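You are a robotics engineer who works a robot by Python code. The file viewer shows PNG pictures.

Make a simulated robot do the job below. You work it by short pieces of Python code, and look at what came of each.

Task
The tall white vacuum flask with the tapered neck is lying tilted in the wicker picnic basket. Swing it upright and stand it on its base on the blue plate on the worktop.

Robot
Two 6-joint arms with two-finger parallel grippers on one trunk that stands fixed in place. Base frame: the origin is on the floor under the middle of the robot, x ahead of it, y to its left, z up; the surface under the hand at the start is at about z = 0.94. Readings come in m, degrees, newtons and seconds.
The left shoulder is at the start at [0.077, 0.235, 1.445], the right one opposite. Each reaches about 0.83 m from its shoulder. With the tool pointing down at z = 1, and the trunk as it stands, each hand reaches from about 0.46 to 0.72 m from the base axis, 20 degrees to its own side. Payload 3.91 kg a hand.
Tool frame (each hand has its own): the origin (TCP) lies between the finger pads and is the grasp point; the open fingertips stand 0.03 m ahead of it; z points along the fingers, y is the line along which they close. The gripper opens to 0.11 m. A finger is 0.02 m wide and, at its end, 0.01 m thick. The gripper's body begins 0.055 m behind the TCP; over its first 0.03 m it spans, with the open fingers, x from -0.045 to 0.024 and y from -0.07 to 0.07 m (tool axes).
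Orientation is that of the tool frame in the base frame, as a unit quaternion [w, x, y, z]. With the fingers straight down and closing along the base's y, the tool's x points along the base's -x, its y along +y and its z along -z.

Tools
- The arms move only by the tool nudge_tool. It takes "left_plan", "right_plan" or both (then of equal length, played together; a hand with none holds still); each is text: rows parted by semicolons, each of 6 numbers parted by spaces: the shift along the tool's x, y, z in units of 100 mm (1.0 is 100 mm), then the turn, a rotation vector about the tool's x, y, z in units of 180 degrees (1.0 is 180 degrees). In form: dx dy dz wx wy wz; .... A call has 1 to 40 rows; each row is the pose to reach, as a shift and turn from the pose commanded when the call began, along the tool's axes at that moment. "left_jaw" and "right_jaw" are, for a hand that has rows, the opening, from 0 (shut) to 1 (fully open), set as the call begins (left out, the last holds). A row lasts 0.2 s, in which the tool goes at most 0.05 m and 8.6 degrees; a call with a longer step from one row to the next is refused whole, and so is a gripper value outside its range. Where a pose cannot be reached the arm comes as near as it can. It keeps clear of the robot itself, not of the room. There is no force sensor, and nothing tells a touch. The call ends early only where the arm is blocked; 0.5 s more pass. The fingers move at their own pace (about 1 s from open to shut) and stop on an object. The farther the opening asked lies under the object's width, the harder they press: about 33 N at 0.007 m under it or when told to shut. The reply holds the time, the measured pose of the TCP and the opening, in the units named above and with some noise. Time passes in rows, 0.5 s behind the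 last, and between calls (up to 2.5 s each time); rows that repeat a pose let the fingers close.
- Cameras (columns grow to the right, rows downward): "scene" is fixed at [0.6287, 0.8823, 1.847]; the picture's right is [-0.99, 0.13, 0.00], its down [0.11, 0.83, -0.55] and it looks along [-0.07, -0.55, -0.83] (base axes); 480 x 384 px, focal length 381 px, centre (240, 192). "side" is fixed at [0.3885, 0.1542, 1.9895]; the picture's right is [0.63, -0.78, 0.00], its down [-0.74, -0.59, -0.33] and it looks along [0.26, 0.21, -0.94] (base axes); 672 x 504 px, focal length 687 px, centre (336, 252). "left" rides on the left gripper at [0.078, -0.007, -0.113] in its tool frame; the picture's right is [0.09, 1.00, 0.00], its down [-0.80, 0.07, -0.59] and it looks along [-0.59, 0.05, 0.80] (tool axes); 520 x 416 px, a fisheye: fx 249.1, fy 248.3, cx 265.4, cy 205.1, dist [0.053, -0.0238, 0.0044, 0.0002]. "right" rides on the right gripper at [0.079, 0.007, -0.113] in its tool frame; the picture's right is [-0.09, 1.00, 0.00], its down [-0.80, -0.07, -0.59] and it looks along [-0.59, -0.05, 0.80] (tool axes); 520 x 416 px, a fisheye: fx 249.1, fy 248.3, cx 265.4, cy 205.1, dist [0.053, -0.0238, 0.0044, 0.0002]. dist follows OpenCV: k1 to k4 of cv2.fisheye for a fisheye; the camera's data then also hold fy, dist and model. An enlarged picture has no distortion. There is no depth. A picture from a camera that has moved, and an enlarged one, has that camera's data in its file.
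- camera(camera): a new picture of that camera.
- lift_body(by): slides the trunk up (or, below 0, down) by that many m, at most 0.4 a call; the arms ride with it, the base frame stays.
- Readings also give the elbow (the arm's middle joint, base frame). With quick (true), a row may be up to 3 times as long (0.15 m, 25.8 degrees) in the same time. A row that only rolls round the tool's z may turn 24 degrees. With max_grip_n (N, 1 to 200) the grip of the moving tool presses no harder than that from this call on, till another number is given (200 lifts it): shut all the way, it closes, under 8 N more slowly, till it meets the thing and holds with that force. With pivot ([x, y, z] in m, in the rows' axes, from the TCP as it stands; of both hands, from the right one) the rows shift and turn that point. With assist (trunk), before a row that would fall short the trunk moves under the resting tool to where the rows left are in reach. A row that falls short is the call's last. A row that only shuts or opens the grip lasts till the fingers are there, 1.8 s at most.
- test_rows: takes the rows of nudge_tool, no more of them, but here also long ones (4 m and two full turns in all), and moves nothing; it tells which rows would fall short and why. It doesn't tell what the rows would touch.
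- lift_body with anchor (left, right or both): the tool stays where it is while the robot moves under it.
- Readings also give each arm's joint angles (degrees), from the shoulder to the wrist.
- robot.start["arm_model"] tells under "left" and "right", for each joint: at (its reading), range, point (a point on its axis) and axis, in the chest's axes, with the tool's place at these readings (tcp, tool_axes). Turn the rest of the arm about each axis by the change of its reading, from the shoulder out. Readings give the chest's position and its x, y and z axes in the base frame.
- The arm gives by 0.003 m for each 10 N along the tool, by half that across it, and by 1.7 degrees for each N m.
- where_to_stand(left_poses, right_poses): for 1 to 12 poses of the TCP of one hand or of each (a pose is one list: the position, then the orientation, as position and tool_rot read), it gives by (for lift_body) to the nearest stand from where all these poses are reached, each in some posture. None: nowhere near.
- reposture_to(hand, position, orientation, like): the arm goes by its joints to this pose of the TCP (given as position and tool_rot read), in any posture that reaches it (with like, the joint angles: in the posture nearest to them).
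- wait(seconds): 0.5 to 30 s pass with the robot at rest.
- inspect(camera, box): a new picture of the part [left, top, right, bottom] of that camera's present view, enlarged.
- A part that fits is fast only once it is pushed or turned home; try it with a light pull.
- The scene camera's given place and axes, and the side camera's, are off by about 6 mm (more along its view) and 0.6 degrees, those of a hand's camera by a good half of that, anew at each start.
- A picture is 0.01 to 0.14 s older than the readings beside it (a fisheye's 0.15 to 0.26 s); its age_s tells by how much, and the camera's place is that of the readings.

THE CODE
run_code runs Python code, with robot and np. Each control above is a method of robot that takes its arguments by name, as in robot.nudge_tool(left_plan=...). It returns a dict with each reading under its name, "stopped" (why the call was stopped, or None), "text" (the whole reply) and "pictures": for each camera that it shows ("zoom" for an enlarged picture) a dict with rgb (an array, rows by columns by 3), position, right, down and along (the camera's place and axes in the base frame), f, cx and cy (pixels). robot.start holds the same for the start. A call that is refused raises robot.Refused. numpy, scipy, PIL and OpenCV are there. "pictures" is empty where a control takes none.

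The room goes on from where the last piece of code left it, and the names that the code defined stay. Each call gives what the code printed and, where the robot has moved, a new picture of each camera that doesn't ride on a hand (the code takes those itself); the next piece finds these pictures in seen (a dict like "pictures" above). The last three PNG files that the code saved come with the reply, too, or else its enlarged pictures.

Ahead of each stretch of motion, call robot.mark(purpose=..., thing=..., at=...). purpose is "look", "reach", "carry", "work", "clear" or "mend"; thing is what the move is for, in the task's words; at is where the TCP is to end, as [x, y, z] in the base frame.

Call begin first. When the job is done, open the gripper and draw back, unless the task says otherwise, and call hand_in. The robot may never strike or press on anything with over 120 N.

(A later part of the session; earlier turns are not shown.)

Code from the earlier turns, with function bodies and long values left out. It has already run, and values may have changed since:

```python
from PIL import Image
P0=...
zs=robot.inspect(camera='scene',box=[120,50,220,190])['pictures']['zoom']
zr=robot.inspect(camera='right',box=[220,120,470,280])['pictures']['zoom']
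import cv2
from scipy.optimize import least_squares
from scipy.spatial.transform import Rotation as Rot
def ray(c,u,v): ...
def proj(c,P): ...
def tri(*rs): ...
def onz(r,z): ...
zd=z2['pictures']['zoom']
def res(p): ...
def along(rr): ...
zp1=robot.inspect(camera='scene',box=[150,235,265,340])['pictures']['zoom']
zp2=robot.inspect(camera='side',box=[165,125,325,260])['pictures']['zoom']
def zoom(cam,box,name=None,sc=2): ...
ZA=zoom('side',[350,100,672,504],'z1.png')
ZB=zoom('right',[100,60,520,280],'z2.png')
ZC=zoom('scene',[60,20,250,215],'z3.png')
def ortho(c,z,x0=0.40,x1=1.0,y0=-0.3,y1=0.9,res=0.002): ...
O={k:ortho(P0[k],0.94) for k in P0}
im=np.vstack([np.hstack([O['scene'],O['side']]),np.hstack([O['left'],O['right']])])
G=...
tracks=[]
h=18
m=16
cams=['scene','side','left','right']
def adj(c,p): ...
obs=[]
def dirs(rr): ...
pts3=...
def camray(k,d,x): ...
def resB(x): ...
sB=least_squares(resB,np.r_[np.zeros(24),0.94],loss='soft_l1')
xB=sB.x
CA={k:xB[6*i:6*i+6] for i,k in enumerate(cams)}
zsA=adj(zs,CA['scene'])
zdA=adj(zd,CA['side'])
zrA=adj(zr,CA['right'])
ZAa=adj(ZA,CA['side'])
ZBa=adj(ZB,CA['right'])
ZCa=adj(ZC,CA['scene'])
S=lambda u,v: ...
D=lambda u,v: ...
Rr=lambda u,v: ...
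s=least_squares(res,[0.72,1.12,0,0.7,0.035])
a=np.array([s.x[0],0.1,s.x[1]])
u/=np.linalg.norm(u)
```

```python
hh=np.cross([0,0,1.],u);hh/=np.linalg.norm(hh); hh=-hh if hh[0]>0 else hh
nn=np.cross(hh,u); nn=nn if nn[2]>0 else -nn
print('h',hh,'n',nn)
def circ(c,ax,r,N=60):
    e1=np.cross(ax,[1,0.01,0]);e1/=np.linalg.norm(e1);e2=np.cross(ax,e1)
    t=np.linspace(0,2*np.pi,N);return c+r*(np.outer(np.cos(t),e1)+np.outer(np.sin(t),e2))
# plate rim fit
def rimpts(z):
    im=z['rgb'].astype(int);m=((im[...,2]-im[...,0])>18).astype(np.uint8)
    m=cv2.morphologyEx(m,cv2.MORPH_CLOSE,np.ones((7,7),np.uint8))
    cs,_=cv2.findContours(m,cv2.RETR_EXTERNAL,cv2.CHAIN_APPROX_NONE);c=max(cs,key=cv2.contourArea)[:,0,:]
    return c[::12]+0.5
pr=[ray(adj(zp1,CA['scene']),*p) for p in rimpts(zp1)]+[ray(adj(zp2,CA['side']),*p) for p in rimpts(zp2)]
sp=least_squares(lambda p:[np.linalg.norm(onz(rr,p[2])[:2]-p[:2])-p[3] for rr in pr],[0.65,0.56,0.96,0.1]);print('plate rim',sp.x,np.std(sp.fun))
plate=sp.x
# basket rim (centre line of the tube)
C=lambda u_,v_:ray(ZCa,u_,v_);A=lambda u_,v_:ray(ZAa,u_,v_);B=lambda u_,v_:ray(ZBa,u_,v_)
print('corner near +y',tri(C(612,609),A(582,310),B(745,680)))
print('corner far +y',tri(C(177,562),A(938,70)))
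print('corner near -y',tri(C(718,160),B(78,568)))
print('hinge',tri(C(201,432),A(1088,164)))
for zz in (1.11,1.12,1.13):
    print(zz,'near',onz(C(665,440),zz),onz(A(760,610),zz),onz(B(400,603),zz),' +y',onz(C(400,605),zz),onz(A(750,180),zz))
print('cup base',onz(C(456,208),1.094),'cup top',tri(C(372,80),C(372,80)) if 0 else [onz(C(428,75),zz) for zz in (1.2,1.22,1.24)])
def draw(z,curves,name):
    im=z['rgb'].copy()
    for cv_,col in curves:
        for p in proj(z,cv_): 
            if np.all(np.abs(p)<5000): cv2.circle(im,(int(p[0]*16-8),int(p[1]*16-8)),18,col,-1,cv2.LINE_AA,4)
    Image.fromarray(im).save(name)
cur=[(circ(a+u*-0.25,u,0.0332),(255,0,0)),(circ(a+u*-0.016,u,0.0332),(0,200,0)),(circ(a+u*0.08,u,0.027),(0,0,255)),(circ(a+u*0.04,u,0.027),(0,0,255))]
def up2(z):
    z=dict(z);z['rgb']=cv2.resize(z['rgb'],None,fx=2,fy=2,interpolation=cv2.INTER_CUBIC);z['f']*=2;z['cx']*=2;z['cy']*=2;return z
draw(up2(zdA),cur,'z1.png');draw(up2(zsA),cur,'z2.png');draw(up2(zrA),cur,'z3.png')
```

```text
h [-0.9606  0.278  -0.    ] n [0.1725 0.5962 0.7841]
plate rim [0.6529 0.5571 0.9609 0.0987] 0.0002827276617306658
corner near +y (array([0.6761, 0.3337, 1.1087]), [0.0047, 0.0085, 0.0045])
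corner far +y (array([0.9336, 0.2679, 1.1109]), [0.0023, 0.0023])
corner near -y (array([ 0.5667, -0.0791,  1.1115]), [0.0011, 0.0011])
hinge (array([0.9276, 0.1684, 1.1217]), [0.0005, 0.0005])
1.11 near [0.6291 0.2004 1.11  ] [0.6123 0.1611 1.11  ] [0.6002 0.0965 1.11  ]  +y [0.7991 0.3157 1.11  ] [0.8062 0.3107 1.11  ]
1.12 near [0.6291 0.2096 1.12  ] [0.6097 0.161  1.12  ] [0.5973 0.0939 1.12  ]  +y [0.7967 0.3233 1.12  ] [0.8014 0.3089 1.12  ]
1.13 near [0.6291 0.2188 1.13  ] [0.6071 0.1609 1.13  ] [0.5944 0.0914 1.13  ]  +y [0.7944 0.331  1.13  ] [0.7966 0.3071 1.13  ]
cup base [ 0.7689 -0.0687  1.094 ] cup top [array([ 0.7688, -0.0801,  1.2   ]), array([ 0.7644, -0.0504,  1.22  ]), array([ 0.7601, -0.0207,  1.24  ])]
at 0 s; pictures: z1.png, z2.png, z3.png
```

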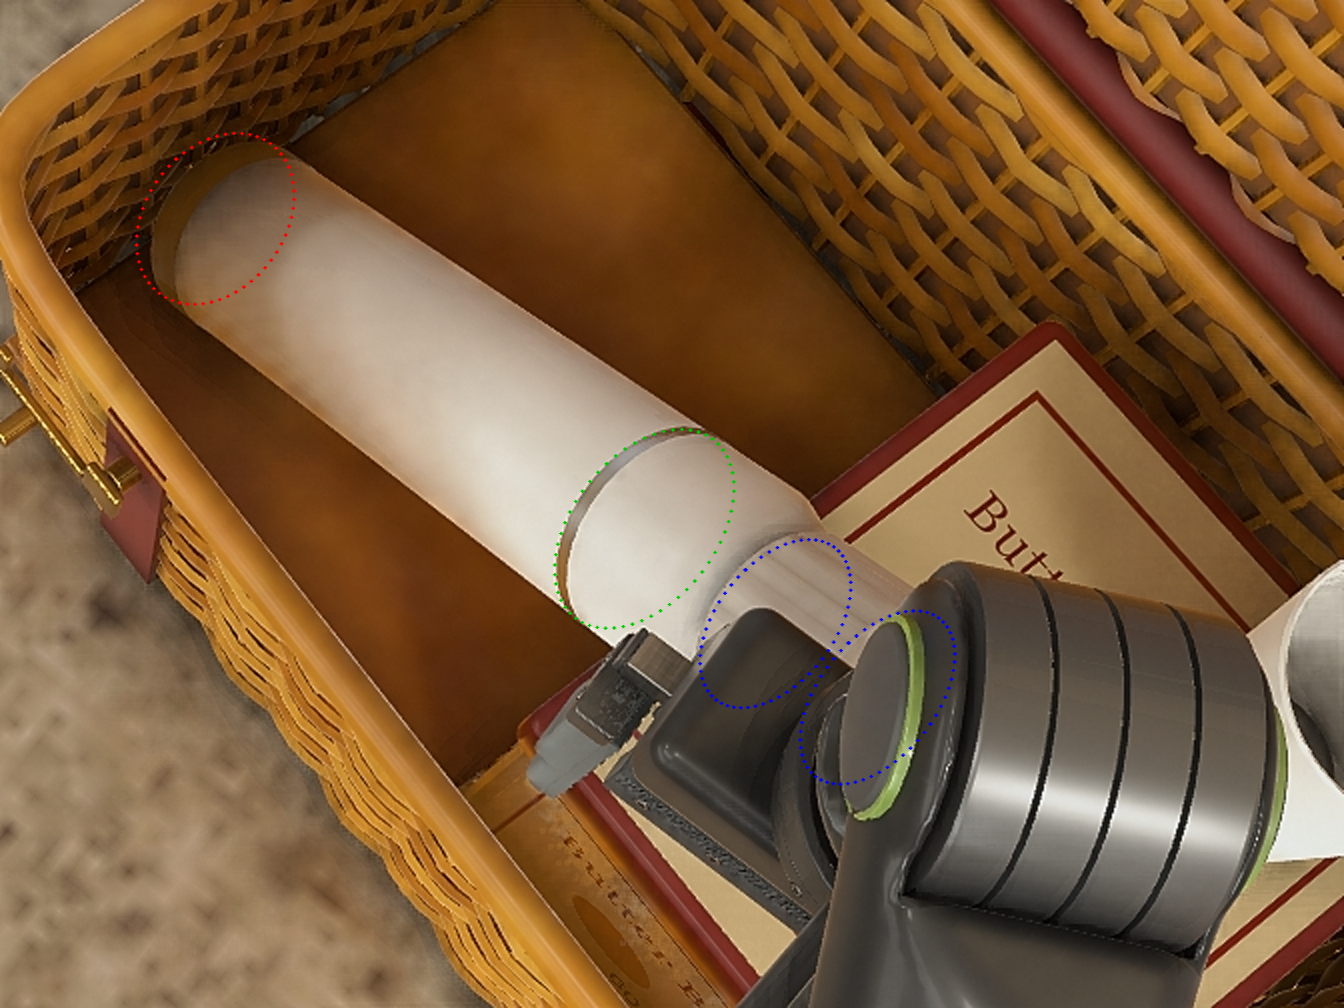

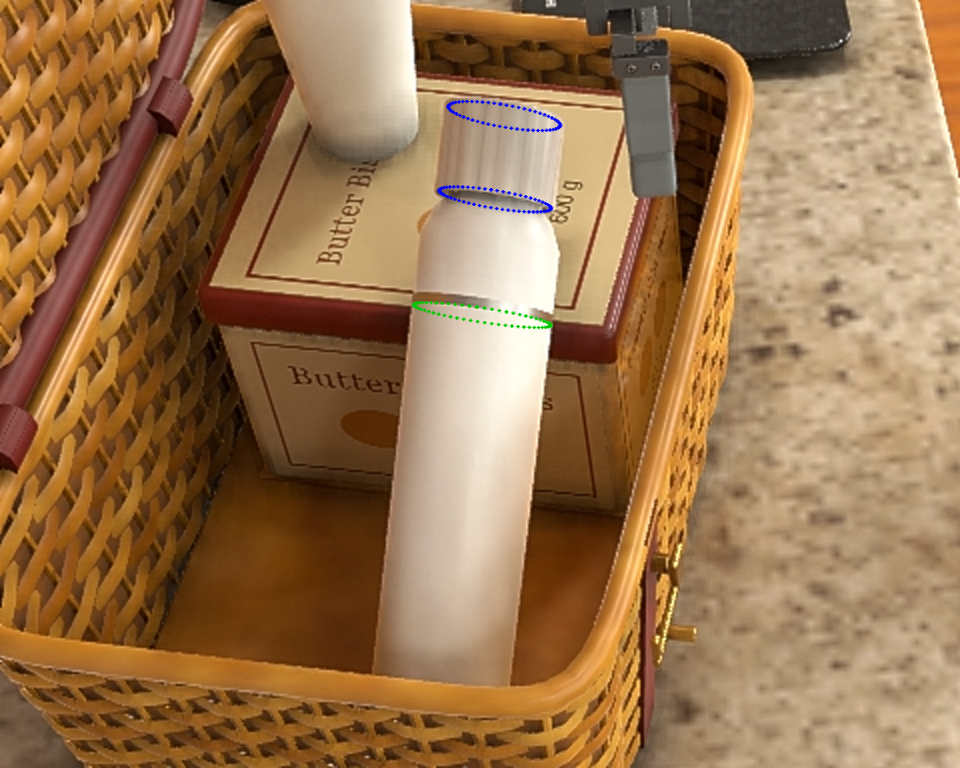

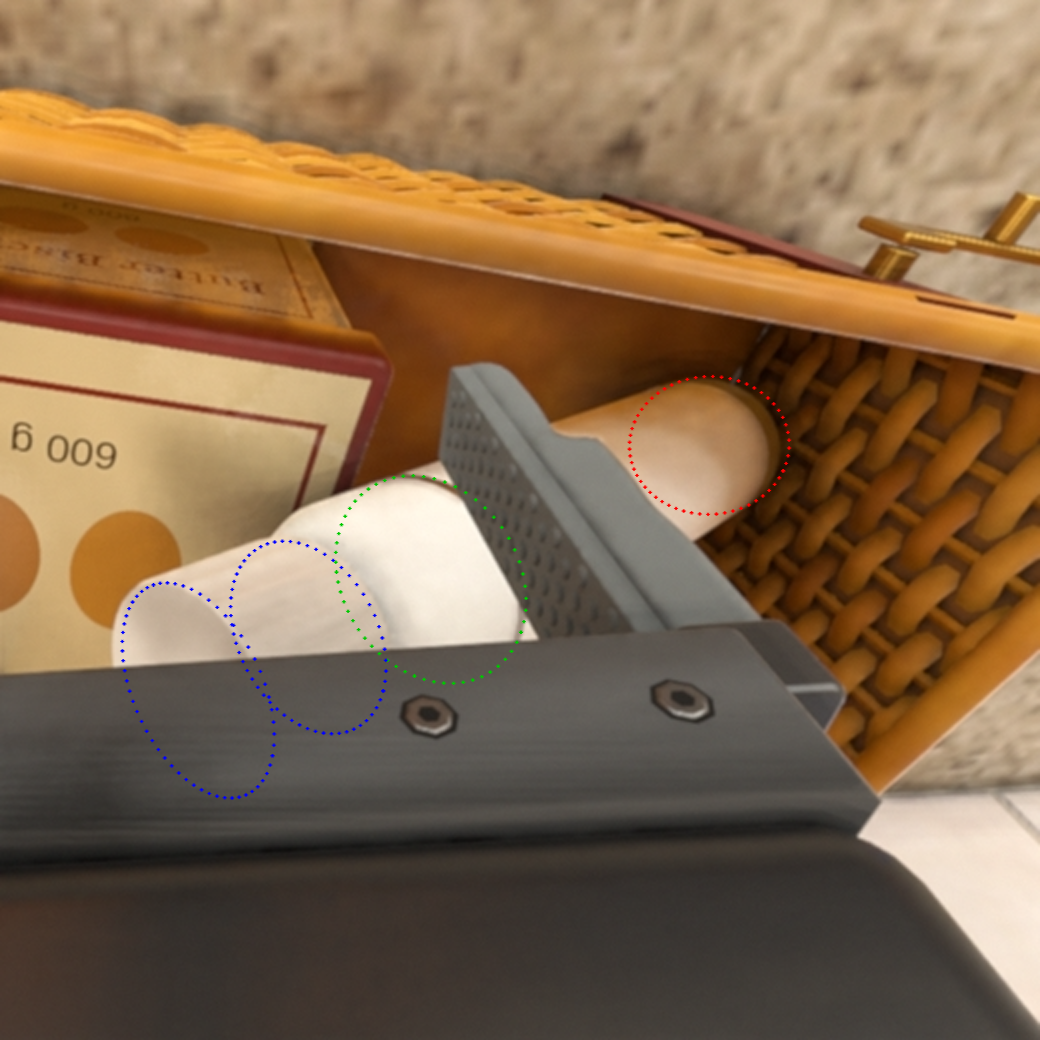

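```python
AM=robot.start['arm_model']
CH=np.array(robot.start['chest position']);CX=np.array(robot.start['chest axes']).T
def fk(side,q,dz=0,full=False):
    m=AM[side];Rm=np.eye(3);t=np.zeros(3);pts=[]
    for i in range(7):
        p=np.array(m['point'][i]);pts.append(Rm@p+t)
        if i==2: continue
        ax=np.array(m['axis'][i]);ax=ax/np.linalg.norm(ax)
        Ri=Rot.from_rotvec(ax*np.radians(q[i]-m['at'][i])).as_matrix()
        t=t+Rm@(p-Ri@p);Rm=Rm@Ri
    P=CH+CX@(Rm@np.array(m['tcp'])+t)+[0,0,dz];Rt=CX@Rm@np.array(m['tool_axes']).T
    if full: return P,Rt,[CH+CX@p+[0,0,dz] for p in pts]
    return P,Rt
idx=[0,1,3,4,5,6]
def ik(side,P,Rt,q0,dz=0):
    rg=np.array(AM[side]['range'])[idx]
    def f(x):
        q=np.zeros(7);q[idx]=x;p,r_=fk(side,q,dz)
        return np.r_[(p-P)*1000,Rot.from_matrix(r_@Rt.T).as_rotvec()*200]
    x0=np.clip(np.array(q0,float)[idx],rg[:,0]+.01,rg[:,1]-.01)
    s_=least_squares(f,x0,bounds=(rg[:,0],rg[:,1]),max_nfev=60);q=np.zeros(7);q[idx]=s_.x
    return q,np.linalg.norm(s_.fun)
qL0=np.array(robot.start['left_joint angles']);qR0=np.array(robot.start['right_joint angles'])
print(fk('left',qL0),fk('right',qR0))
def box(x,y,z,st=0.006):
    g=[np.linspace(a_,b_,max(2,int((b_-a_)/st)+1)) for a_,b_ in(x,y,z)]
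    return np.array(np.meshgrid(*g)).reshape(3,-1).T
def handpts(w):
    L=[]
    for sgn in(-1,1):
        f1=box((-.01,.01),(w/2,w/2+.011),(-0.005,.03));f2=box((-.012,.012),(w/2,w/2+.018),(-0.055,-0.005))
        for f_ in(f1,f2): f_=f_.copy();f_[:,1]*=sgn;L.append(f_)
    L.append(box((-.045,.024),(-.072,.072),(-.085,-.055)))
    L.append(box((-.045,.035),(-.06,.06),(-.13,-.085),.01))
    L.append(box((.055,.105),(-.03,.02),(-.14,-.095),.01))
    L.append(box((-.04,.04),(-.045,.045),(-.23,-.13),.015))
    return np.vstack(L)
e_l=np.array([0.258,0.966,0]);e_w=np.array([0.966,-0.258,0]);Bo=np.array([0.616,0.165,0])
l_top=(np.array([0.80,0.313,0])-Bo)@e_l;w_far=(np.array([0.9276,0.1684,0])-Bo)@e_w-0.01;print(l_top,w_far)
def dbasket(Pw):
    w=(Pw-Bo)@e_w;l_=(Pw-Bo)@e_l;z=Pw[:,2]
    tap=np.clip(1.111-z,0,1)*0.13
    dn=np.hypot(w-tap,np.clip(z-1.111,0,None));dn=np.hypot(dn,np.clip(l_-l_top,0,None))
    dt=np.hypot(l_-l_top+tap,np.clip(z-1.111,0,None));dt=np.hypot(dt,np.clip(-w,0,None))
    df=np.hypot(w-w_far+tap,np.clip(z-1.111,0,None));df=np.hypot(df,np.clip(l_-l_top,0,None))
    return np.minimum(np.minimum(dn,dt),df)-0.009
l_tin=(np.array([0.6636,0.0852,0])-Bo)@e_l+0.019
def dtin(Pw):
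    w=(Pw-Bo)@e_w;l_=(Pw-Bo)@e_l
    return np.sqrt(np.clip(l_-l_tin,0,None)**2+np.clip(Pw[:,2]-1.095,0,None)**2+np.clip(0.045-w,0,None)**2)
def grasp(t,phi,beta=0):
    m=np.cos(np.radians(phi))*nn+np.sin(np.radians(phi))*hh
    z=-m;x=u;Rt=np.array([x,np.cross(z,x),z]).T@Rot.from_euler('y',-beta,degrees=True).as_matrix()
    return a+u*t,Rt
for t in(-0.05,-0.07,-0.09):
  for phi in(15,25,35,45):
    for beta in(0,):
        P,Rt=grasp(t,phi,beta);H=handpts(0.095)@Rt.T+P
        o=[]
        for dz in(0,-0.12):
            q,e=ik('left',P,Rt,[40,60,0,40,60,-60,0],dz);o.append((np.round(q).tolist(),round(e,1)))
        print(t,phi,beta,'basket',round(dbasket(H).min(),3),'tin',round(dtin(H).min(),3),o)
```

```text
(array([0.338 , 0.3591, 1.3367]), array([[-1.    ,  0.0001,  0.0033],
       [ 0.0001,  1.    ,  0.0018],
       [-0.0033,  0.0018, -1.    ]])) (array([0.6146, 0.0348, 1.2068]), array([[-1.    ,  0.0008,  0.0024],
       [ 0.0008,  1.    ,  0.0015],
       [-0.0024,  0.0015, -1.    ]]))
0.19044 0.29012839999999995
-0.05 15 0 basket 0.005 tin 0.01 [([63.0, 12.0, 0.0, 18.0, 55.0, -78.0, 71.0], np.float64(0.0)), ([61.0, 15.0, 0.0, 44.0, 55.0, -94.0, 89.0], np.float64(0.0))]
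-0.05 25 0 basket -0.008 tin 0.005 [([50.0, 12.0, 0.0, 42.0, 55.0, -75.0, 80.0], np.float64(0.0)), ([54.0, 15.0, 0.0, 58.0, 55.0, -88.0, 95.0], np.float64(0.0))]
-0.05 35 0 basket -0.009 tin 0.001 [([43.0, 11.0, 0.0, 54.0, 54.0, -68.0, 83.0], np.float64(0.0)), ([48.0, 14.0, 0.0, 68.0, 53.0, -80.0, 99.0], np.float64(0.0))]
-0.05 45 0 basket -0.009 tin 0.0 [([37.0, 10.0, 0.0, 61.0, 53.0, -59.0, 85.0], np.float64(0.0)), ([42.0, 13.0, 0.0, 76.0, 49.0, -72.0, 101.0], np.float64(0.0))]
-0.07 15 0 basket 0.003 tin 0.026 [([66.0, 13.0, 0.0, 7.0, 57.0, -74.0, 64.0], np.float64(4.6)), ([62.0, 16.0, 0.0, 39.0, 56.0, -93.0, 86.0], np.float64(0.0))]
-0.07 25 0 basket -0.009 tin 0.021 [([52.0, 13.0, 0.0, 36.0, 57.0, -73.0, 75.0], np.float64(0.0)), ([54.0, 16.0, 0.0, 55.0, 56.0, -87.0, 92.0], np.float64(0.0))]
-0.07 35 0 basket -0.009 tin 0.017 [([44.0, 12.0, 0.0, 49.0, 57.0, -66.0, 80.0], np.float64(0.0)), ([47.0, 15.0, 0.0, 65.0, 54.0, -79.0, 96.0], np.float64(0.0))]
-0.07 45 0 basket -0.009 tin 0.014 [([38.0, 11.0, 0.0, 57.0, 56.0, -57.0, 81.0], np.float64(0.0)), ([42.0, 14.0, 0.0, 73.0, 52.0, -70.0, 98.0], np.float64(0.0))]
-0.09 15 0 basket 0.001 tin 0.042 [([65.0, 14.0, 0.0, 7.0, 57.0, -73.0, 62.0], np.float64(11.8)), ([63.0, 17.0, 0.0, 34.0, 56.0, -91.0, 82.0], np.float64(0.0))]
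-0.09 25 0 basket -0.009 tin 0.037 [([54.0, 14.0, 0.0, 27.0, 59.0, -71.0, 70.0], np.float64(0.0)), ([54.0, 17.0, 0.0, 51.0, 57.0, -85.0, 89.0], np.float64(0.0))]
-0.09 35 0 basket -0.009 tin 0.033 [([45.0, 13.0, 0.0, 43.0, 59.0, -65.0, 75.0], np.float64(0.0)), ([47.0, 17.0, 0.0, 62.0, 56.0, -77.0, 93.0], np.float64(0.0))]
-0.09 45 0 basket -0.009 tin 0.03 [([39.0, 12.0, 0.0, 53.0, 60.0, -56.0, 77.0], np.float64(0.0)), ([42.0, 16.0, 0.0, 70.0, 54.0, -69.0, 95.0], np.float64(0.0))]
at 0 s; pictures: none, as the robot has not moved
```

```python
def grasp(t,phi,beta=0):
    m=np.cos(np.radians(phi))*nn+np.sin(np.radians(phi))*hh
    z=-m;x=u;Rt=np.array([x,np.cross(z,x),z]).T@Rot.from_euler('y',-beta,degrees=True).as_matrix()
    return a+u*t,Rt
print(grasp(0,0,20)[1])
for t in(-0.06,-0.08):
  for phi in(0,6,12):
    for beta in(0,10,18):
        P,Rt=grasp(t,phi,beta);H=handpts(0.095)@Rt.T+P
        o=[]
        for dz in(0,-0.1,-0.18):
            q,e=ik('left',P,Rt,[40,60,0,40,60,-60,0],dz);o.append((np.round(q[idx]).astype(int).tolist(),float(round(e,1))))
        print(t,phi,beta,'bask',round(dbasket(H).min(),3),'tin',round(dtin(H).min(),3),o)
```

```text
[[-0.2638 -0.9606 -0.0876]
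 [-0.9117  0.278  -0.3026]
 [ 0.315   0.     -0.9491]]
-0.06 0 0 bask 0.022 tin 0.025 [([69, 12, 7, 50, -82, 68], 32.8), ([76, 14, 7, 51, -93, 72], 14.9), ([83, 16, 7, 51, -100, 76], 8.0)]
-0.06 0 10 bask 0.023 tin 0.028 [([70, 10, 7, 40, -81, 71], 23.2), ([78, 12, 7, 41, -91, 74], 6.8), ([85, 14, 7, 42, -99, 77], 1.4)]
-0.06 0 18 bask 0.025 tin 0.031 [([71, 8, 7, 32, -79, 73], 16.6), ([80, 10, 7, 33, -90, 76], 1.2), ([80, 12, 21, 35, -104, 83], 0.0)]
-0.06 6 0 bask 0.016 tin 0.023 [([68, 12, 7, 52, -79, 67], 20.0), ([76, 14, 7, 53, -90, 72], 1.4), ([75, 16, 25, 54, -101, 84], 0.0)]
-0.06 6 10 bask 0.016 tin 0.027 [([70, 10, 7, 43, -77, 71], 10.3), ([69, 12, 26, 43, -95, 82], 0.0), ([73, 14, 33, 45, -104, 88], 0.0)]
-0.06 6 18 bask 0.018 tin 0.03 [([71, 8, 7, 34, -76, 75], 3.9), ([68, 10, 33, 34, -97, 86], 0.0), ([73, 12, 38, 36, -106, 90], 0.0)]
-0.06 12 0 bask 0.008 tin 0.02 [([67, 12, 7, 55, -76, 66], 7.4), ([64, 15, 33, 54, -92, 83], 0.0), ([68, 17, 40, 56, -100, 91], 0.0)]
-0.06 12 10 bask 0.009 tin 0.023 [([64, 10, 19, 43, -78, 75], 0.0), ([63, 13, 41, 44, -95, 88], 0.0), ([68, 15, 45, 46, -103, 94], 0.0)]
-0.06 12 18 bask 0.01 tin 0.027 [([61, 8, 29, 33, -81, 82], 0.0), ([62, 11, 45, 34, -96, 91], 0.0), ([68, 12, 48, 37, -105, 95], 0.0)]
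-0.08 0 0 bask 0.021 tin 0.041 [([67, 13, 7, 50, -81, 66], 39.3), ([75, 15, 7, 51, -92, 71], 20.2), ([82, 17, 7, 51, -99, 75], 12.4)]
-0.08 0 10 bask 0.022 tin 0.044 [([69, 11, 7, 40, -79, 69], 29.1), ([77, 13, 7, 41, -90, 73], 11.5), ([84, 15, 7, 42, -98, 76], 5.1)]
-0.08 0 18 bask 0.023 tin 0.047 [([70, 9, 7, 33, -78, 72], 22.1), ([78, 11, 7, 33, -89, 75], 5.3), ([83, 13, 11, 34, -98, 78], 0.0)]
-0.08 6 0 bask 0.014 tin 0.039 [([67, 13, 7, 53, -78, 65], 26.7), ([75, 15, 7, 53, -89, 70], 6.9), ([78, 17, 16, 54, -98, 78], 0.0)]
-0.08 6 10 bask 0.015 tin 0.043 [([68, 11, 7, 43, -76, 69], 16.4), ([72, 14, 17, 43, -91, 77], 0.0), ([74, 15, 29, 44, -102, 85], 0.0)]
-0.08 6 18 bask 0.016 tin 0.046 [([70, 10, 7, 35, -75, 73], 9.5), ([69, 12, 28, 34, -94, 83], 0.0), ([73, 13, 35, 36, -104, 88], 0.0)]
-0.08 12 0 bask 0.006 tin 0.036 [([66, 13, 7, 55, -75, 64], 14.3), ([66, 16, 26, 55, -90, 78], 0.0), ([68, 18, 36, 56, -99, 87], 0.0)]
-0.08 12 10 bask 0.007 tin 0.039 [([68, 12, 7, 45, -73, 69], 3.7), ([63, 14, 36, 44, -92, 85], 0.0), ([67, 16, 42, 46, -101, 91], 0.0)]
-0.08 12 18 bask 0.008 tin 0.042 [([63, 10, 20, 35, -76, 78], 0.0), ([62, 12, 41, 35, -94, 88], 0.0), ([67, 14, 46, 37, -103, 93], 0.0)]
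at 0 s; pictures: none, as the robot has not moved
```

```python
from scipy.spatial.transform import Slerp
rng=np.random.default_rng(0)
def allik(side,P,Rt,dz,N=30):
    rg=np.array(AM[side]['range']);sol=[]
    for _ in range(N):
        q,e=ik(side,P,Rt,rng.uniform(rg[:,0],rg[:,1]),dz)
        if e<0.5 and not any(np.abs(q-s_).max()<2 for s_ in sol): sol.append(q)
    return sol
PG,RG=grasp(-0.08,5,15);print(PG,RG)
DZ=-0.15
for q in allik('left',PG,RG,DZ,50): print('grasp',np.round(q),fk('left',q,DZ,True)[2][3])
Rdown=np.diag([-1.,1,-1])
for q in allik('left',np.array(robot.start['left_position']),Rdown,0,50): print('start',np.round(q))
ul=RG.T@u
def upright(psi):
    # tool rotation with flask axis vertical and fingers heading psi
    z=np.array([np.cos(np.radians(psi)),np.sin(np.radians(psi)),0]);x=np.array([0,0,1.])
    return np.array([x,np.cross(z,x),z]).T@Rot.from_euler('y',-15,degrees=True).as_matrix()
print(upright(0)@ul)
PP=np.array([plate[0],plate[1],0.948+0.163])
for psi in(-40,-20,0,20):
    for q in allik('left',PP,upright(psi),DZ,30): print('place',psi,np.round(q),fk('left',q,DZ,True)[2][3])
# straight path from start
Ppre=PG-RG[:,2]*0.12+[0,0,0.15]
sl=Slerp([0,1],Rot.from_matrix([Rdown,RG]));q=qL0.copy();p0=np.array(robot.start['left_position'])
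for s_ in np.linspace(0,1,11):
    q,e=ik('left',p0+(Ppre-p0)*s_,sl(s_).as_matrix(),q,0);print(round(s_,1),np.round(q),round(e,1))
```

```text
[0.7204 0.1603 1.0798] [[-0.2333 -0.972  -0.0287]
 [-0.8875  0.2249 -0.4021]
 [ 0.3973 -0.0683 -0.9151]]
grasp [  72.   13.    0.   28. -142.  100.  -96.] [0.4373 0.2492 1.2212]
grasp [  72.   13.    0.   28.   38. -100.   84.] [0.4373 0.2491 1.2213]
start [-12. 139.   0. 132. 124. -50.  31.]
start [ -12.  139.    0.  132.  -56.   50. -149.]
[-0. -0.  1.]
place -40 [ 40.  55.   0.  34. 116. -74.  95.] [0.2781 0.5031 1.1706]
place -40 [ 40.  55.   0.  34. -64.  74. -85.] [0.2781 0.5031 1.1705]
place -20 [ 23.  57.   0.  64. -69.  42. -61.] [0.2075 0.523  1.1349]
place -20 [ 23.  57.   0.  64. 111. -42. 119.] [0.2075 0.523  1.1349]
place 0 [ 18.  56.   0.  80.  63. -26. 171.] [0.1845 0.5201 1.1156]
place 0 [  18.   56.    0.   80. -117.   26.   -9.] [0.1845 0.5201 1.1156]
place 20 [  19.   49.    0.   88.   12.  -39. -144.] [0.1989 0.4948 1.0878]
0.0 [-12. 139.   0. 132. 124. -50.  31.] 0.0
0.1 [-18. 147.   0. 125. 139. -43.  25.] 13.7
0.2 [-21. 147.   0. 120. 149. -41.  23.] 39.2
0.3 [-23. 147.   0. 117. 158. -39.  21.] 65.3
0.4 [-24. 147.   0. 115. 164. -37.  24.] 92.4
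0.5 [-23. 147.   0. 115. 164. -33.  32.] 122.9
0.6 [-23. 147.   0. 116. 164. -28.  40.] 155.3
0.7 [-22. 147.   0. 116. 164. -24.  48.] 188.6
0.8 [-21. 147.   0. 116. 164. -21.  56.] 222.4
0.9 [-21. 147.   0. 117. 164. -17.  65.] 256.5
1.0 [-21. 147.   0. 117. 164. -14.  74.] 290.9
at 0 s; pictures: none, as the robot has not moved
```

```python
def R_of(qw): return Rot.from_quat([qw[1],qw[2],qw[3],qw[0]]).as_matrix()
def q_of(Rm):
    x=Rot.from_matrix(Rm).as_quat();return [float(x[3]),float(x[0]),float(x[1]),float(x[2])]
def rows(P0_,R0_,poses):
    out=[]
    for P,Rt in poses:
        d=R0_.T@(P-P0_)/0.1;w=Rot.from_matrix(R0_.T@Rt).as_rotvec()/np.pi
        out.append(' '.join('%.5f'%v for v in np.r_[d,w]))
    return '; '.join(out)
def ease(s_): return s_*s_*(3-2*s_)
def line(Pa,Ra,Pb,Rb,n,e=ease):
    sl=Slerp([0,1],Rot.from_matrix([Ra,Rb]))
    return [(Pa+(Pb-Pa)*e(k/n),sl(min(1,e(k/n))).as_matrix()) for k in range(1,n+1)]
Ppre=PG-RG[:,2]*0.08+[0,0,0.15]
qpre,e=ik('left',Ppre,RG,[60,15,0,40,38,-90,80],0);print(Ppre,np.round(qpre),e)
for s_ in np.linspace(0,1,11):
    q=qL0+(qpre-qL0)*s_;P,Rt,pts=fk('left',q,0,True);print(round(s_,1),P,Rt[:,2],'wrist',pts[5],'elbow',pts[3])
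pR0=np.array(robot.start['right_position'])
pR1=np.array([0.47,-0.15,1.23]);RR1=Rot.from_euler('y',-15,degrees=True).as_matrix()@Rdown
print(RR1[:,2])
pathR=line(pR0,Rdown,pR1,RR1,8);q=qR0.copy()
for P,Rt in pathR:
    q,e=ik('right',P,Rt,q);print(P,np.round(q),round(e,1))
print(fk('right',q,DZ,True))
H=handpts(0.11)@RR1.T+pR1+[0,0,DZ];print('right hand parked: min w',((H-Bo)@e_w).max(),H.min(0),H.max(0))
print(robot.test_rows(right_plan=rows(pR0,Rdown,pathR))['text'])
print(robot.where_to_stand(left_poses=[list(PG)+q_of(RG),list(PP)+q_of(upright(-20))])['text'])
```

```text
[0.7227 0.1924 1.3031] [  78.   18.    0.   27.   40. -106.   84.] 6.01637656828111e-13
0.0 [0.338  0.3591 1.3367] [ 0.0033  0.0018 -1.    ] wrist [0.3374 0.3588 1.5267] elbow [0.1323 0.4703 1.6999]
0.1 [0.4078 0.4044 1.3808] [ 0.2591 -0.0236 -0.9656] wrist [0.3586 0.4089 1.5643] elbow [0.1037 0.5182 1.6514]
0.2 [0.4589 0.4585 1.421 ] [ 0.4587 -0.0338 -0.888 ] wrist [0.3718 0.465  1.5897] elbow [0.0952 0.5545 1.5907]
0.3 [0.4973 0.5137 1.4435] [ 0.5907 -0.0373 -0.8061] wrist [0.3851 0.5208 1.5966] elbow [0.1087 0.5763 1.5255]
0.4 [0.5324 0.5582 1.4415] [ 0.6588 -0.0508 -0.7507] wrist [0.4072 0.5679 1.5841] elbow [0.143  0.5814 1.4637]
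0.5 [0.5725 0.5789 1.417 ] [ 0.6723 -0.0923 -0.7345] wrist [0.4447 0.5964 1.5566] elbow [0.1938 0.5684 1.4124]
0.6 [0.6201 0.5651 1.3796] [ 0.6359 -0.1712 -0.7526] wrist [0.4993 0.5977 1.5226] elbow [0.255  0.5371 1.3771]
0.7 [0.6701 0.5124 1.3418] [ 0.5462 -0.278  -0.7902] wrist [0.5664 0.5652 1.4919] elbow [0.3185 0.4885 1.3608]
0.8 [0.7115 0.4242 1.3142] [ 0.3983 -0.3823 -0.8338] wrist [0.6358 0.4968 1.4726] elbow [0.376  0.4249 1.3637]
0.9 [0.7318 0.312  1.3017] [ 0.1979 -0.4386 -0.8767] wrist [0.6942 0.3954 1.4683] elbow [0.42   0.3495 1.3833]
1.0 [0.7227 0.1924 1.3031] [-0.0287 -0.4021 -0.9152] wrist [0.7282 0.2688 1.4769] elbow [0.4442 0.2669 1.4149]
[ 0.2588  0.     -0.9659]
[0.6111 0.0277 1.2059] [  61.  -17.    0.   58.   -2. -115.   26.] 4.2
[0.5944 0.0067 1.2087] [  55.  -17.    0.   68.   -7. -115.   22.] 22.1
[ 0.5708 -0.0231  1.2128] [  45.  -21.    0.   84.  -18. -115.   14.] 38.1
[ 0.5437 -0.0571  1.2174] [  37.  -23.    0.   98.  -25. -115.    5.] 46.0
[ 0.5166 -0.0912  1.222 ] [  30.  -23.    0.  109.  -28. -115.   -2.] 50.9
[ 0.493  -0.121   1.2261] [  26.  -23.    0.  118.  -30. -115.   -8.] 53.5
[ 0.4763 -0.142   1.2289] [  22.  -23.    0.  124.  -32. -115.  -12.] 54.6
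[ 0.47 -0.15  1.23] [  21.  -23.    0.  126.  -32. -115.  -13.] 55.0
(array([ 0.4788, -0.1458,  1.0521]), array([[-0.8866,  0.0276,  0.4617],
       [-0.0083,  0.9971, -0.0756],
       [-0.4625, -0.0708, -0.8838]]), [array([ 0.081 , -0.1641,  1.2948]), array([ 0.0873, -0.2338,  1.2958]), array([ 0.1175, -0.1914,  1.2047]), array([ 0.2067, -0.0906,  0.999 ]), array([ 0.2764, -0.0985,  1.063 ]), array([ 0.391 , -0.1313,  1.22  ]), array([ 0.4164, -0.1355,  1.1715])])
right hand parked: min w -0.012952260197511115 [ 0.3323 -0.223   1.0484] [ 0.4992 -0.077   1.3125]
right hand would fall short: row 1, 2, 3, 4, 5, 6, 7, 8 (row 1: joint 5 at its end (1 is at the shoulder); short by 0.005 m and 0.0 degrees; no clear posture reaches the last pose from here; it does with the tool turned by [20.0, -21.0, 5.0] degrees about the base axes; with assist the robot looks for a place from which the rows are in reach)
by: None
at 0 s; pictures: scene, side
```

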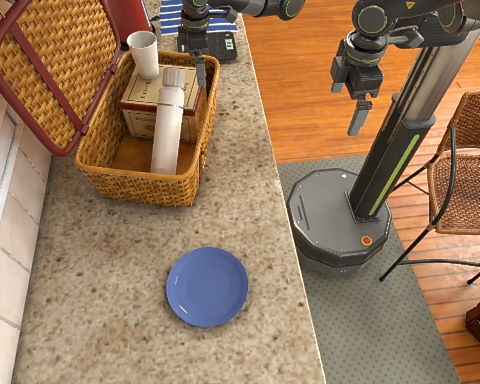

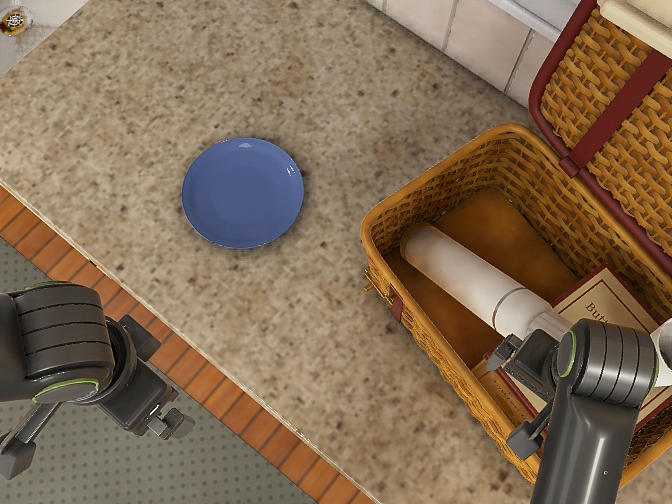

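```python
def wts(*ps): return robot.where_to_stand(left_poses=[[float(v) for v in P]+q_of(Rt) for P,Rt in ps])['text']
for t,phi,beta in[(-0.08,5,15),(-0.08,8,15),(-0.07,8,18),(-0.06,8,18),(-0.08,12,15),(-0.06,12,10)]:
    print(t,phi,beta,wts(grasp(t,phi,beta)))
for psi in(-40,-30,-20,-10,0,20): print(psi,wts((PP,upright(psi))))
print('pre',wts((Ppre,RG)))
for p1,pit,yaw in[([0.53,-0.25,1.25],25,-20),([0.52,-0.26,1.27],30,-25)]:
    pR1=np.array(p1);RR1=Rot.from_euler('z',yaw,degrees=True).as_matrix()@Rot.from_euler('y',-pit,degrees=True).as_matrix()@Rdown
    pathR=line(pR0,Rdown,pR1,RR1,10);q=qR0.copy()
    for P,Rt in pathR:
        q,e=ik('right',P,Rt,q);print(P,np.round(q),round(e,1))
    print(robot.test_rows(right_plan=rows(pR0,Rdown,pathR))['text'])
```

```text
-0.08 5 15 by: None
-0.08 8 15 by: None
-0.07 8 18 by: None
-0.06 8 18 by: None
-0.08 12 15 by: None
-0.06 12 10 by: None
-40 by: None
-30 by: -0.3
-20 by: -0.3
-10 by: -0.3
0 by: -0.2
20 by: -0.1
pre by: None
[0.615  0.0277 1.2061] [  62.  -16.    0.   57.   -2. -115.   26.] 1.4
[0.6083 0.006  1.2095] [  58.  -16.    0.   63.   -5. -115.   25.] 13.5
[ 0.5985 -0.026   1.2146] [  52.  -16.    0.   75.  -10. -115.   22.] 26.5
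[ 0.5866 -0.0649  1.2207] [  45.  -16.    0.   87.  -17. -115.   17.] 35.5
[ 0.5737 -0.1071  1.2274] [  39.  -15.    0.   98.  -22. -115.   14.] 40.3
[ 0.5608 -0.1494  1.2341] [  35.  -12.    0.  106.  -23. -115.   12.] 43.2
[ 0.5489 -0.1883  1.2402] [  32.   -8.    0.  113.  -21. -115.   13.] 45.2
[ 0.5391 -0.2203  1.2453] [  30.   -2.    0.  117.  -15. -115.   16.] 46.2
[ 0.5324 -0.242   1.2487] [  29.    5.    0.  120.   -6. -115.   21.] 45.8
[ 0.53 -0.25  1.25] [  28.    9.    0.  121.   -1. -115.   24.] 45.2
right hand would fall short: row 2, 3, 4, 5, 6, 7, 8, 9, 10 (row 2: joint 5 at its end (1 is at the shoulder); short by 0.024 m and 2.0 degrees; no clear posture reaches the last pose from here; it does with the tool turned by [26.0, -9.0, 13.0] degrees about the base axes; with assist the robot looks for a place from which the rows are in reach)
[0.6147 0.0274 1.2066] [  62.  -16.    0.   57.   -2. -115.   26.] 1.9
[0.6073 0.0049 1.2116] [  58.  -16.    0.   64.   -6. -115.   25.] 14.9
[ 0.5964 -0.0282  1.2189] [  51.  -17.    0.   77.  -13. -115.   22.] 28.3
[ 0.5831 -0.0684  1.2278] [  44.  -17.    0.   90.  -21. -115.   17.] 36.2
[ 0.5687 -0.1121  1.2374] [  39.  -17.    0.  101.  -27. -115.   13.] 39.6
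[ 0.5543 -0.1559  1.247 ] [  35.  -15.    0.  110.  -29. -115.   11.] 41.4
[ 0.541  -0.1961  1.2559] [  32.  -11.    0.  117.  -29. -115.   11.] 43.0
[ 0.5301 -0.2292  1.2632] [  30.   -6.    0.  121.  -26. -115.   13.] 44.4
[ 0.5227 -0.2517  1.2682] [  29.   -1.    0.  124.  -21. -115.   16.] 45.2
[ 0.52 -0.26  1.27] [  28.    2.    0.  125.  -19. -115.   18.] 45.4
right hand would fall short: row 2, 3, 4, 5, 6, 7, 8, 9, 10 (row 2: joint 5 at its end (1 is at the shoulder); short by 0.026 m and 3.0 degrees; no clear posture reaches the last pose from here; it does with the tool turned by [-6.0, -14.0, 0.0] degrees about the base axes; with assist the robot looks for a place from which the rows are in reach)
at 0 s; pictures: scene, side
```

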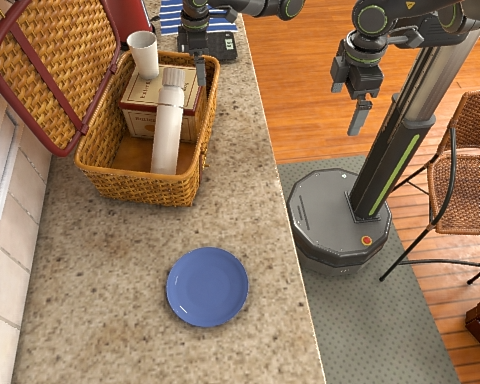

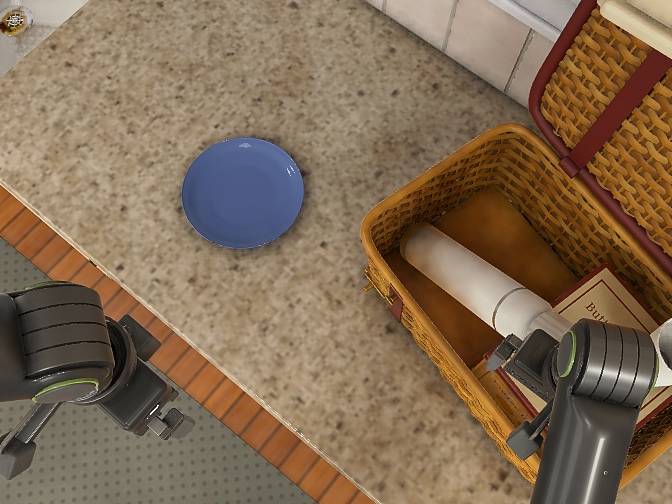

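```python
pL0=np.array(robot.start['left_position'])
for nm,(P,Rt) in [('pre',(Ppre,RG)),('grasp',(PG,RG)),('grasp+.15',(PG+[0,0,0.15],RG)),('grasp+.2',(PG+[0,0,0.2],RG)),('place+.15',(PP+[0,0,0.15],upright(-20)))]:
    print(nm,robot.test_rows(left_plan=rows(pL0,Rdown,[(P,Rt)]))['text'])
offR=pR0-fk('right',qR0)[0]
qR1=np.array([52,16,0,66,6,-108,27.])
pathR=[]
for k in range(1,13):
    P,Rt=fk('right',qR0+(qR1-qR0)*ease(k/12));pathR.append((P+offR,Rt));print(P+offR,Rt[:,2],Rt[:,0])
print(fk('right',qR1,DZ,True)[2])
print(robot.test_rows(right_plan=rows(pR0,Rdown,pathR))['text'])
```

```text
pre left hand would fall short: row 1 (row 1: joint 2 at its end (1 is at the shoulder); short by 0.398 m and 75.0 degrees; another posture of the arm reaches the last pose; with assist the robot looks for a place from which the rows are in reach)
grasp left hand would fall short: row 1 (row 1: joint 2 at its end (1 is at the shoulder); short by 0.478 m and 76.0 degrees; the last pose is in reach with the trunk moved by -0.1 m; with assist the robot looks for a place from which the rows are in reach)
grasp+.15 left hand would fall short: row 1 (row 1: joint 2 at its end (1 is at the shoulder); short by 0.423 m and 75.0 degrees; another posture of the arm reaches the last pose; with assist the robot looks for a place from which the rows are in reach)
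grasp+.2 left hand would fall short: row 1 (row 1: joint 2 at its end (1 is at the shoulder); short by 0.414 m and 75.0 degrees; another posture of the arm reaches the last pose; with assist the robot looks for a place from which the rows are in reach)
place+.15 left hand would fall short: row 1 (row 1: joint 4 at its end (1 is at the shoulder); short by 0.272 m and 119.0 degrees; another posture of the arm reaches the last pose; with assist the robot looks for a place from which the rows are in reach)
[0.6204 0.0296 1.2038] [ 0.0056  0.0009 -1.    ] [-1.      0.0104 -0.0056]
[0.6282 0.0127 1.2011] [ 0.0148 -0.0014 -0.9999] [-0.9992  0.0368 -0.0148]
[ 0.6392 -0.0134  1.1974] [ 0.0289 -0.0064 -0.9996] [-0.9967  0.076  -0.0293]
[ 0.6512 -0.0468  1.1932] [ 0.0472 -0.0156 -0.9988] [-0.9911  0.1237 -0.0487]
[ 0.6626 -0.0855  1.1894] [ 0.0682 -0.0297 -0.9973] [-0.9818  0.1756 -0.0724]
[ 0.672  -0.1272  1.1866] [ 0.0905 -0.0489 -0.9947] [-0.9687  0.2276 -0.0993]
[ 0.6788 -0.1693  1.185 ] [ 0.1125 -0.0724 -0.991 ] [-0.9526  0.276  -0.1283]
[ 0.6828 -0.2092  1.1849] [ 0.1325 -0.0983 -0.9863] [-0.9349  0.3181 -0.1573]
[ 0.6845 -0.2444  1.1859] [ 0.1494 -0.124  -0.981 ] [-0.9177  0.3521 -0.1842]
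[ 0.6846 -0.2723  1.1876] [ 0.1622 -0.1462 -0.9759] [-0.903   0.3769 -0.2066]
[ 0.6841 -0.2907  1.189 ] [ 0.1704 -0.1618 -0.972 ] [-0.8928  0.3921 -0.2218]
[ 0.6838 -0.2973  1.1897] [ 0.1732 -0.1676 -0.9705] [-0.8891  0.3974 -0.2273]
[array([ 0.081 , -0.1641,  1.2948]), array([ 0.0947, -0.2324,  1.3011]), array([ 0.1774, -0.2514,  1.2393]), array([ 0.3826, -0.2917,  1.1102]), array([ 0.474 , -0.2869,  1.1358]), array([ 0.648 , -0.2663,  1.2261]), array([ 0.6576, -0.2755,  1.1727])]
every row is in reach
at 0 s; pictures: scene, side
```

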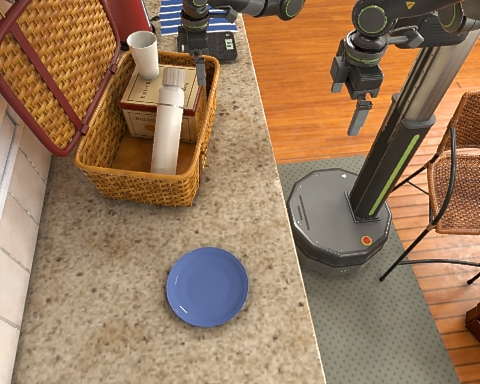

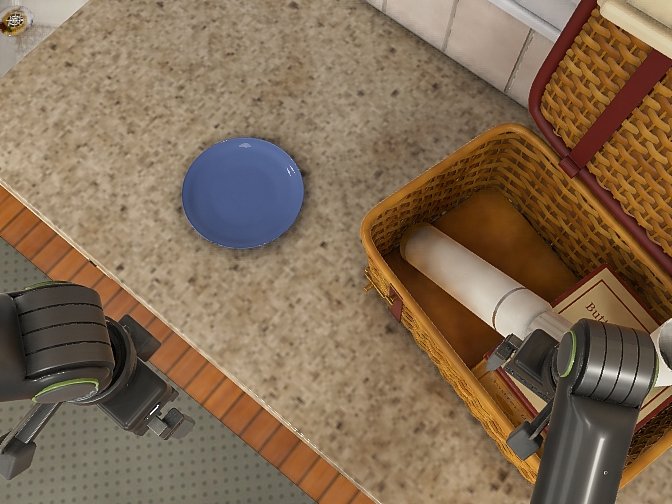

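```python
print('kettle base',onz(C(410,115),0.95),onz(C(480,60),0.95),'scale',onz(C(570,140),0.95),onz(C(800,150),0.95),onz(C(780,45),0.95))
def dcyl(Pw,p0,ax,t0,t1,r):
    d=Pw-p0;t=d@ax;rad=np.linalg.norm(d-np.outer(t,ax),axis=1)
    return np.hypot(np.clip(rad-r,0,None),np.clip(np.maximum(t0-t,t-t1),0,None))
def dflask(Pw): return np.minimum(dcyl(Pw,a,u,-0.243,0.03,0.0332),dcyl(Pw,a,u,0.03,0.083,0.029))
def dcup(Pw): return dcyl(Pw,np.array([0.768,-0.068,1.094]),np.array([0,0,1.]),0,0.125,0.045)
HP=handpts(0.11)
H=HP@Rdown.T+pR0;print('now',dflask(H).min(),dcup(H).min())
for qR1 in([30,5,0,95,0,-113,27.],[25,8,0,95,0,-113,27.],[22,5,0,98,0,-113,27.],[25,15,0,90,0,-113,27.]):
    qR1=np.array(qR1);print(qR1)
    pathR=[]
    for k in range(1,11):
        P,Rt=fk('right',qR0+(qR1-qR0)*ease(k/10));pathR.append((P+offR,Rt));H=HP@Rt.T+P+offR
        print('  ',P+offR,Rt[:,2],'fl %.3f cup %.3f bask %.3f tin %.3f'%(dflask(H).min(),dcup(H).min(),dbasket(H).min(),dtin(H).min()))
    print('   elbow',fk('right',qR1,DZ,True)[2][3],'hand box',H.min(0)+[0,0,DZ],H.max(0)+[0,0,DZ])
```

```text
kettle base [ 0.8395 -0.39    0.95  ] [ 0.7729 -0.4695  0.95  ] scale [ 0.69   -0.3353  0.95  ] [ 0.4768 -0.2962  0.95  ] [ 0.4764 -0.4611  0.95  ]
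now 0.04306663453709804 0.07696041396692214
[  30.    5.    0.   95.    0. -113.   27.]
   [0.619  0.0285 1.2017] [ 0.0071  0.006  -1.    ] fl 0.037 cup 0.073 bask 0.053 tin 0.076
   [0.6226 0.0086 1.1931] [ 0.0206  0.0158 -0.9997] fl 0.025 cup 0.067 bask 0.049 tin 0.067
   [ 0.6255 -0.0216  1.1805] [ 0.0422  0.0244 -0.9988] fl 0.014 cup 0.061 bask 0.047 tin 0.053
   [ 0.6252 -0.0589  1.1653] [ 0.0702  0.0253 -0.9972] fl 0.026 cup 0.056 bask 0.049 tin 0.037
   [ 0.6201 -0.0998  1.1497] [ 0.1016  0.0151 -0.9947] fl 0.060 cup 0.053 bask 0.054 tin 0.021
   [ 0.6103 -0.1402  1.1356] [ 0.1329 -0.0057 -0.9911] fl 0.102 cup 0.059 bask 0.056 tin 0.008
   [ 0.5973 -0.1763  1.1244] [ 0.1607 -0.0332 -0.9865] fl 0.140 cup 0.081 bask 0.046 tin 0.000
   [ 0.584  -0.2048  1.1167] [ 0.1825 -0.061  -0.9814] fl 0.171 cup 0.106 bask 0.037 tin 0.000
   [ 0.5738 -0.2234  1.1123] [ 0.1966 -0.082  -0.9771] fl 0.192 cup 0.125 bask 0.030 tin 0.000
   [ 0.5698 -0.2301  1.1109] [ 0.2016 -0.0901 -0.9753] fl 0.200 cup 0.132 bask 0.027 tin 0.000
   elbow [ 0.2796 -0.2501  1.0028] hand box [ 0.4353 -0.3082  0.9289] [ 0.6262 -0.147   1.1945]
[  25.    8.    0.   95.    0. -113.   27.]
   [0.619  0.0273 1.2004] [ 0.0051  0.0053 -1.    ] fl 0.037 cup 0.072 bask 0.052 tin 0.075
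   [0.6222 0.0042 1.1883] [ 0.0131  0.0129 -0.9999] fl 0.024 cup 0.065 bask 0.045 tin 0.062
   [ 0.6238 -0.0306  1.1705] [ 0.0265  0.0174 -0.9995] fl 0.013 cup 0.059 bask 0.041 tin 0.044
   [ 0.6208 -0.0737  1.1492] [ 0.0444  0.0123 -0.999 ] fl 0.037 cup 0.056 bask 0.044 tin 0.022
   [ 0.6114 -0.1206  1.1274] [ 0.0642 -0.0057 -0.998 ] fl 0.083 cup 0.054 bask 0.050 tin 0.001
   [ 0.5962 -0.1666  1.1078] [ 0.0831 -0.0354 -0.9959] fl 0.131 cup 0.074 bask 0.041 tin 0.000
   [ 0.5775 -0.2074  1.0925] [ 0.0988 -0.0717 -0.9926] fl 0.175 cup 0.109 bask 0.029 tin 0.000
   [ 0.5591 -0.2394  1.0822] [ 0.1101 -0.1068 -0.9882] fl 0.209 cup 0.141 bask 0.015 tin 0.000
   [ 0.5454 -0.2601  1.0764] [ 0.117  -0.1329 -0.9842] fl 0.232 cup 0.165 bask 0.005 tin 0.000
   [ 0.5401 -0.2675  1.0746] [ 0.1194 -0.1429 -0.9825] fl 0.240 cup 0.173 bask 0.001 tin 0.000
   elbow [ 0.2534 -0.2722  0.9894] hand box [ 0.4161 -0.3427  0.888 ] [ 0.6037 -0.1781  1.161 ]
[  22.    5.    0.   98.    0. -113.   27.]
   [0.6184 0.028  1.2001] [ 0.0046  0.0066 -1.    ] fl 0.038 cup 0.073 bask 0.052 tin 0.075
   [0.6201 0.0068 1.1871] [ 0.0116  0.018  -0.9998] fl 0.027 cup 0.066 bask 0.043 tin 0.061
   [ 0.6196 -0.0254  1.1678] [ 0.0237  0.0282 -0.9994] fl 0.018 cup 0.063 bask 0.035 tin 0.041
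   [ 0.6141 -0.0651  1.1449] [ 0.0405  0.0302 -0.9988] fl 0.036 cup 0.064 bask 0.034 tin 0.017
   [ 0.6021 -0.1085  1.1214] [ 0.0599  0.02   -0.998 ] fl 0.077 cup 0.065 bask 0.036 tin 0.000
   [ 0.5842 -0.1512  1.1001] [ 0.0789 -0.0019 -0.9969] fl 0.121 cup 0.082 bask 0.026 tin 0.000
   [ 0.5631 -0.1889  1.0833] [ 0.095 -0.031 -0.995] fl 0.164 cup 0.113 bask 0.009 tin 0.000
   [ 0.5427 -0.2184  1.0719] [ 0.1071 -0.0603 -0.9925] fl 0.199 cup 0.145 bask -0.006 tin 0.000
   [ 0.5275 -0.2375  1.0654] [ 0.1145 -0.0825 -0.99  ] fl 0.222 cup 0.167 bask -0.009 tin 0.004
   [ 0.5217 -0.2444  1.0633] [ 0.1171 -0.0911 -0.989 ] fl 0.230 cup 0.176 bask -0.009 tin 0.007
   elbow [ 0.2354 -0.2562  0.9789] hand box [ 0.3978 -0.3228  0.8797] [ 0.5847 -0.1613  1.1482]
[  25.   15.    0.   90.    0. -113.   27.]
   [0.6197 0.0253 1.1997] [ 0.0036  0.0026 -1.    ] fl 0.035 cup 0.071 bask 0.052 tin 0.074
   [ 0.6246 -0.0033  1.1857] [ 0.0075  0.0025 -1.    ] fl 0.019 cup 0.062 bask 0.045 tin 0.060
   [ 0.6278 -0.0464  1.1651] [ 0.0142 -0.0048 -0.9999] fl 0.014 cup 0.053 bask 0.045 tin 0.040
   [ 0.6254 -0.0995  1.1409] [ 0.0227 -0.0251 -0.9995] fl 0.057 cup 0.044 bask 0.056 tin 0.014
   [ 0.6153 -0.1572  1.1166] [ 0.0306 -0.0605 -0.9977] fl 0.113 cup 0.050 bask 0.060 tin 0.000
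   [ 0.5982 -0.2137  1.0956] [ 0.0358 -0.1081 -0.9935] fl 0.169 cup 0.090 bask 0.051 tin 0.000
   [ 0.577  -0.2635  1.0801] [ 0.0377 -0.1608 -0.9863] fl 0.218 cup 0.138 bask 0.037 tin 0.000
   [ 0.5563 -0.3025  1.0703] [ 0.037  -0.2095 -0.9771] fl 0.259 cup 0.179 bask 0.022 tin 0.000
   [ 0.5409 -0.3276  1.0654] [ 0.0356 -0.2446 -0.969 ] fl 0.287 cup 0.206 bask 0.012 tin 0.000
   [ 0.535  -0.3366  1.0639] [ 0.0348 -0.2579 -0.9656] fl 0.296 cup 0.216 bask 0.008 tin 0.000
   elbow [ 0.2543 -0.3141  0.9982] hand box [ 0.4231 -0.4056  0.8694] [ 0.6061 -0.2211  1.1516]
at 0 s; pictures: none, as the robot has not moved
```

```python
def dbox(Pw): # whole basket as a solid
    w=(Pw-Bo)@e_w;l_=(Pw-Bo)@e_l
    return np.sqrt(np.clip(-0.015-w,0,None)**2+np.clip(-0.275-l_,0,None)**2+np.clip(l_-0.205,0,None)**2+np.clip(Pw[:,2]-1.122,0,None)**2)
def dket(Pw): return dcyl(Pw,np.array([0.85,-0.47,0.94]),np.array([0,0,1.]),0,0.28,0.11)
def dtop(Pw): return np.hypot(np.clip(0.41-Pw[:,0],0,None),np.clip(Pw[:,2]-0.97,0,None))
HPs=HP[::7]
def clr(q,dz):
    P,Rt,pts=fk('right',q,dz,True);H=HPs@Rt.T+P+offR
    Aa=np.array([pts[3]+(pts[5]-pts[3])*s_ for s_ in np.linspace(0,1,6)])
    return min(min(f(H).min(),f(Aa).min()-0.055) for f in(dflask,dcup,dbox,dket,dtop)),P+offR,H
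best=[]
for _ in range(6000):
    q1=np.array([rng.uniform(35,90),rng.uniform(-15,35),0,rng.uniform(50,110),rng.uniform(-70,70),rng.uniform(-113,-90),27])
    c1,P1,H1=clr(q1,DZ)
    if c1<0.055 or H1[:,1].max()>-0.08: continue
    cs=[clr(qR0+(q1-qR0)*s_,0)[0] for s_ in(0.07,0.15,0.25,0.4,0.6,0.8,1)]
    if min(cs)<0.034: continue
    best.append((np.linalg.norm(q1-qR0),q1,P1,c1,min(cs)))
best.sort(key=lambda b:b[0])
for b in best[:8]: print(round(b[0]),np.round(b[1]),b[2],round(b[3],3),round(b[4],3),fk('right',b[1])[1][:,2])
```

```text
50 [  85.   11.    0.   89.   -4. -110.   27.] [ 0.6688 -0.1632  1.4943] 0.171 0.039 [ 0.9027 -0.1184 -0.4138]
52 [  84.   11.    0.   93.   -6. -105.   27.] [ 0.6668 -0.1651  1.5094] 0.165 0.039 [ 0.9465 -0.121  -0.2994]
53 [  78.   11.    0.   98.   -7. -111.   27.] [ 0.6594 -0.1837  1.4492] 0.145 0.035 [ 0.8989 -0.1628 -0.4069]
54 [  80.    8.    0.   98.  -14. -113.   27.] [ 0.6461 -0.1745  1.4695] 0.14 0.038 [ 0.9041 -0.2163 -0.3686]
54 [  87.   19.    0.   85.    5. -103.   27.] [ 0.6859 -0.211   1.5303] 0.215 0.035 [ 0.9326 -0.0981 -0.3473]
55 [  82.   11.    0.   97.   -9. -107.   27.] [ 0.6552 -0.181   1.5029] 0.159 0.038 [ 0.9452 -0.1747 -0.2759]
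56 [  88.   19.    0.   89.   -8. -109.   27.] [ 0.6556 -0.2371  1.5448] 0.214 0.036 [ 0.9067 -0.2871 -0.3091]
58 [  89.   22.    0.   78.   24. -111.   27.] [ 0.6835 -0.1829  1.4952] 0.234 0.038 [ 0.7924  0.1401 -0.5937]
at 0 s; pictures: none, as the robot has not moved
```

```python
qR1=np.array([78,13,0,94,-8,-110,27.])
N=13;pathR=[];mc=1
for k in range(1,N+1):
    q=qR0+(qR1-qR0)*ease(k/N);P,Rt=fk('right',q);pathR.append((P+offR,Rt));mc=min(mc,clr(q,0)[0])
print(mc,clr(qR1,DZ)[:2])
planR=rows(pR0,Rdown,pathR)
tt=robot.test_rows(right_plan=planR)['text'];print(tt)
assert mc>0.03 and 'every row' in tt
robot.mark(purpose='clear',thing='room beside the vacuum flask cap',at=[float(v) for v in pathR[-1][0]])
r1=robot.nudge_tool(right_plan=planR);print(r1['text'])
```

```text
0.029371988498187684 (np.float64(0.15551458905130605), array([ 0.6739, -0.2068,  1.4468]))
every row is in reach
Traceback (most recent call last):
  File "code16", line 9, in <module>
    assert mc>0.03 and 'every row' in tt
           ^^^^^^^^^^^^^^^^^^^^^^^^^^^^^
AssertionError
at 0 s; pictures: scene, side
```

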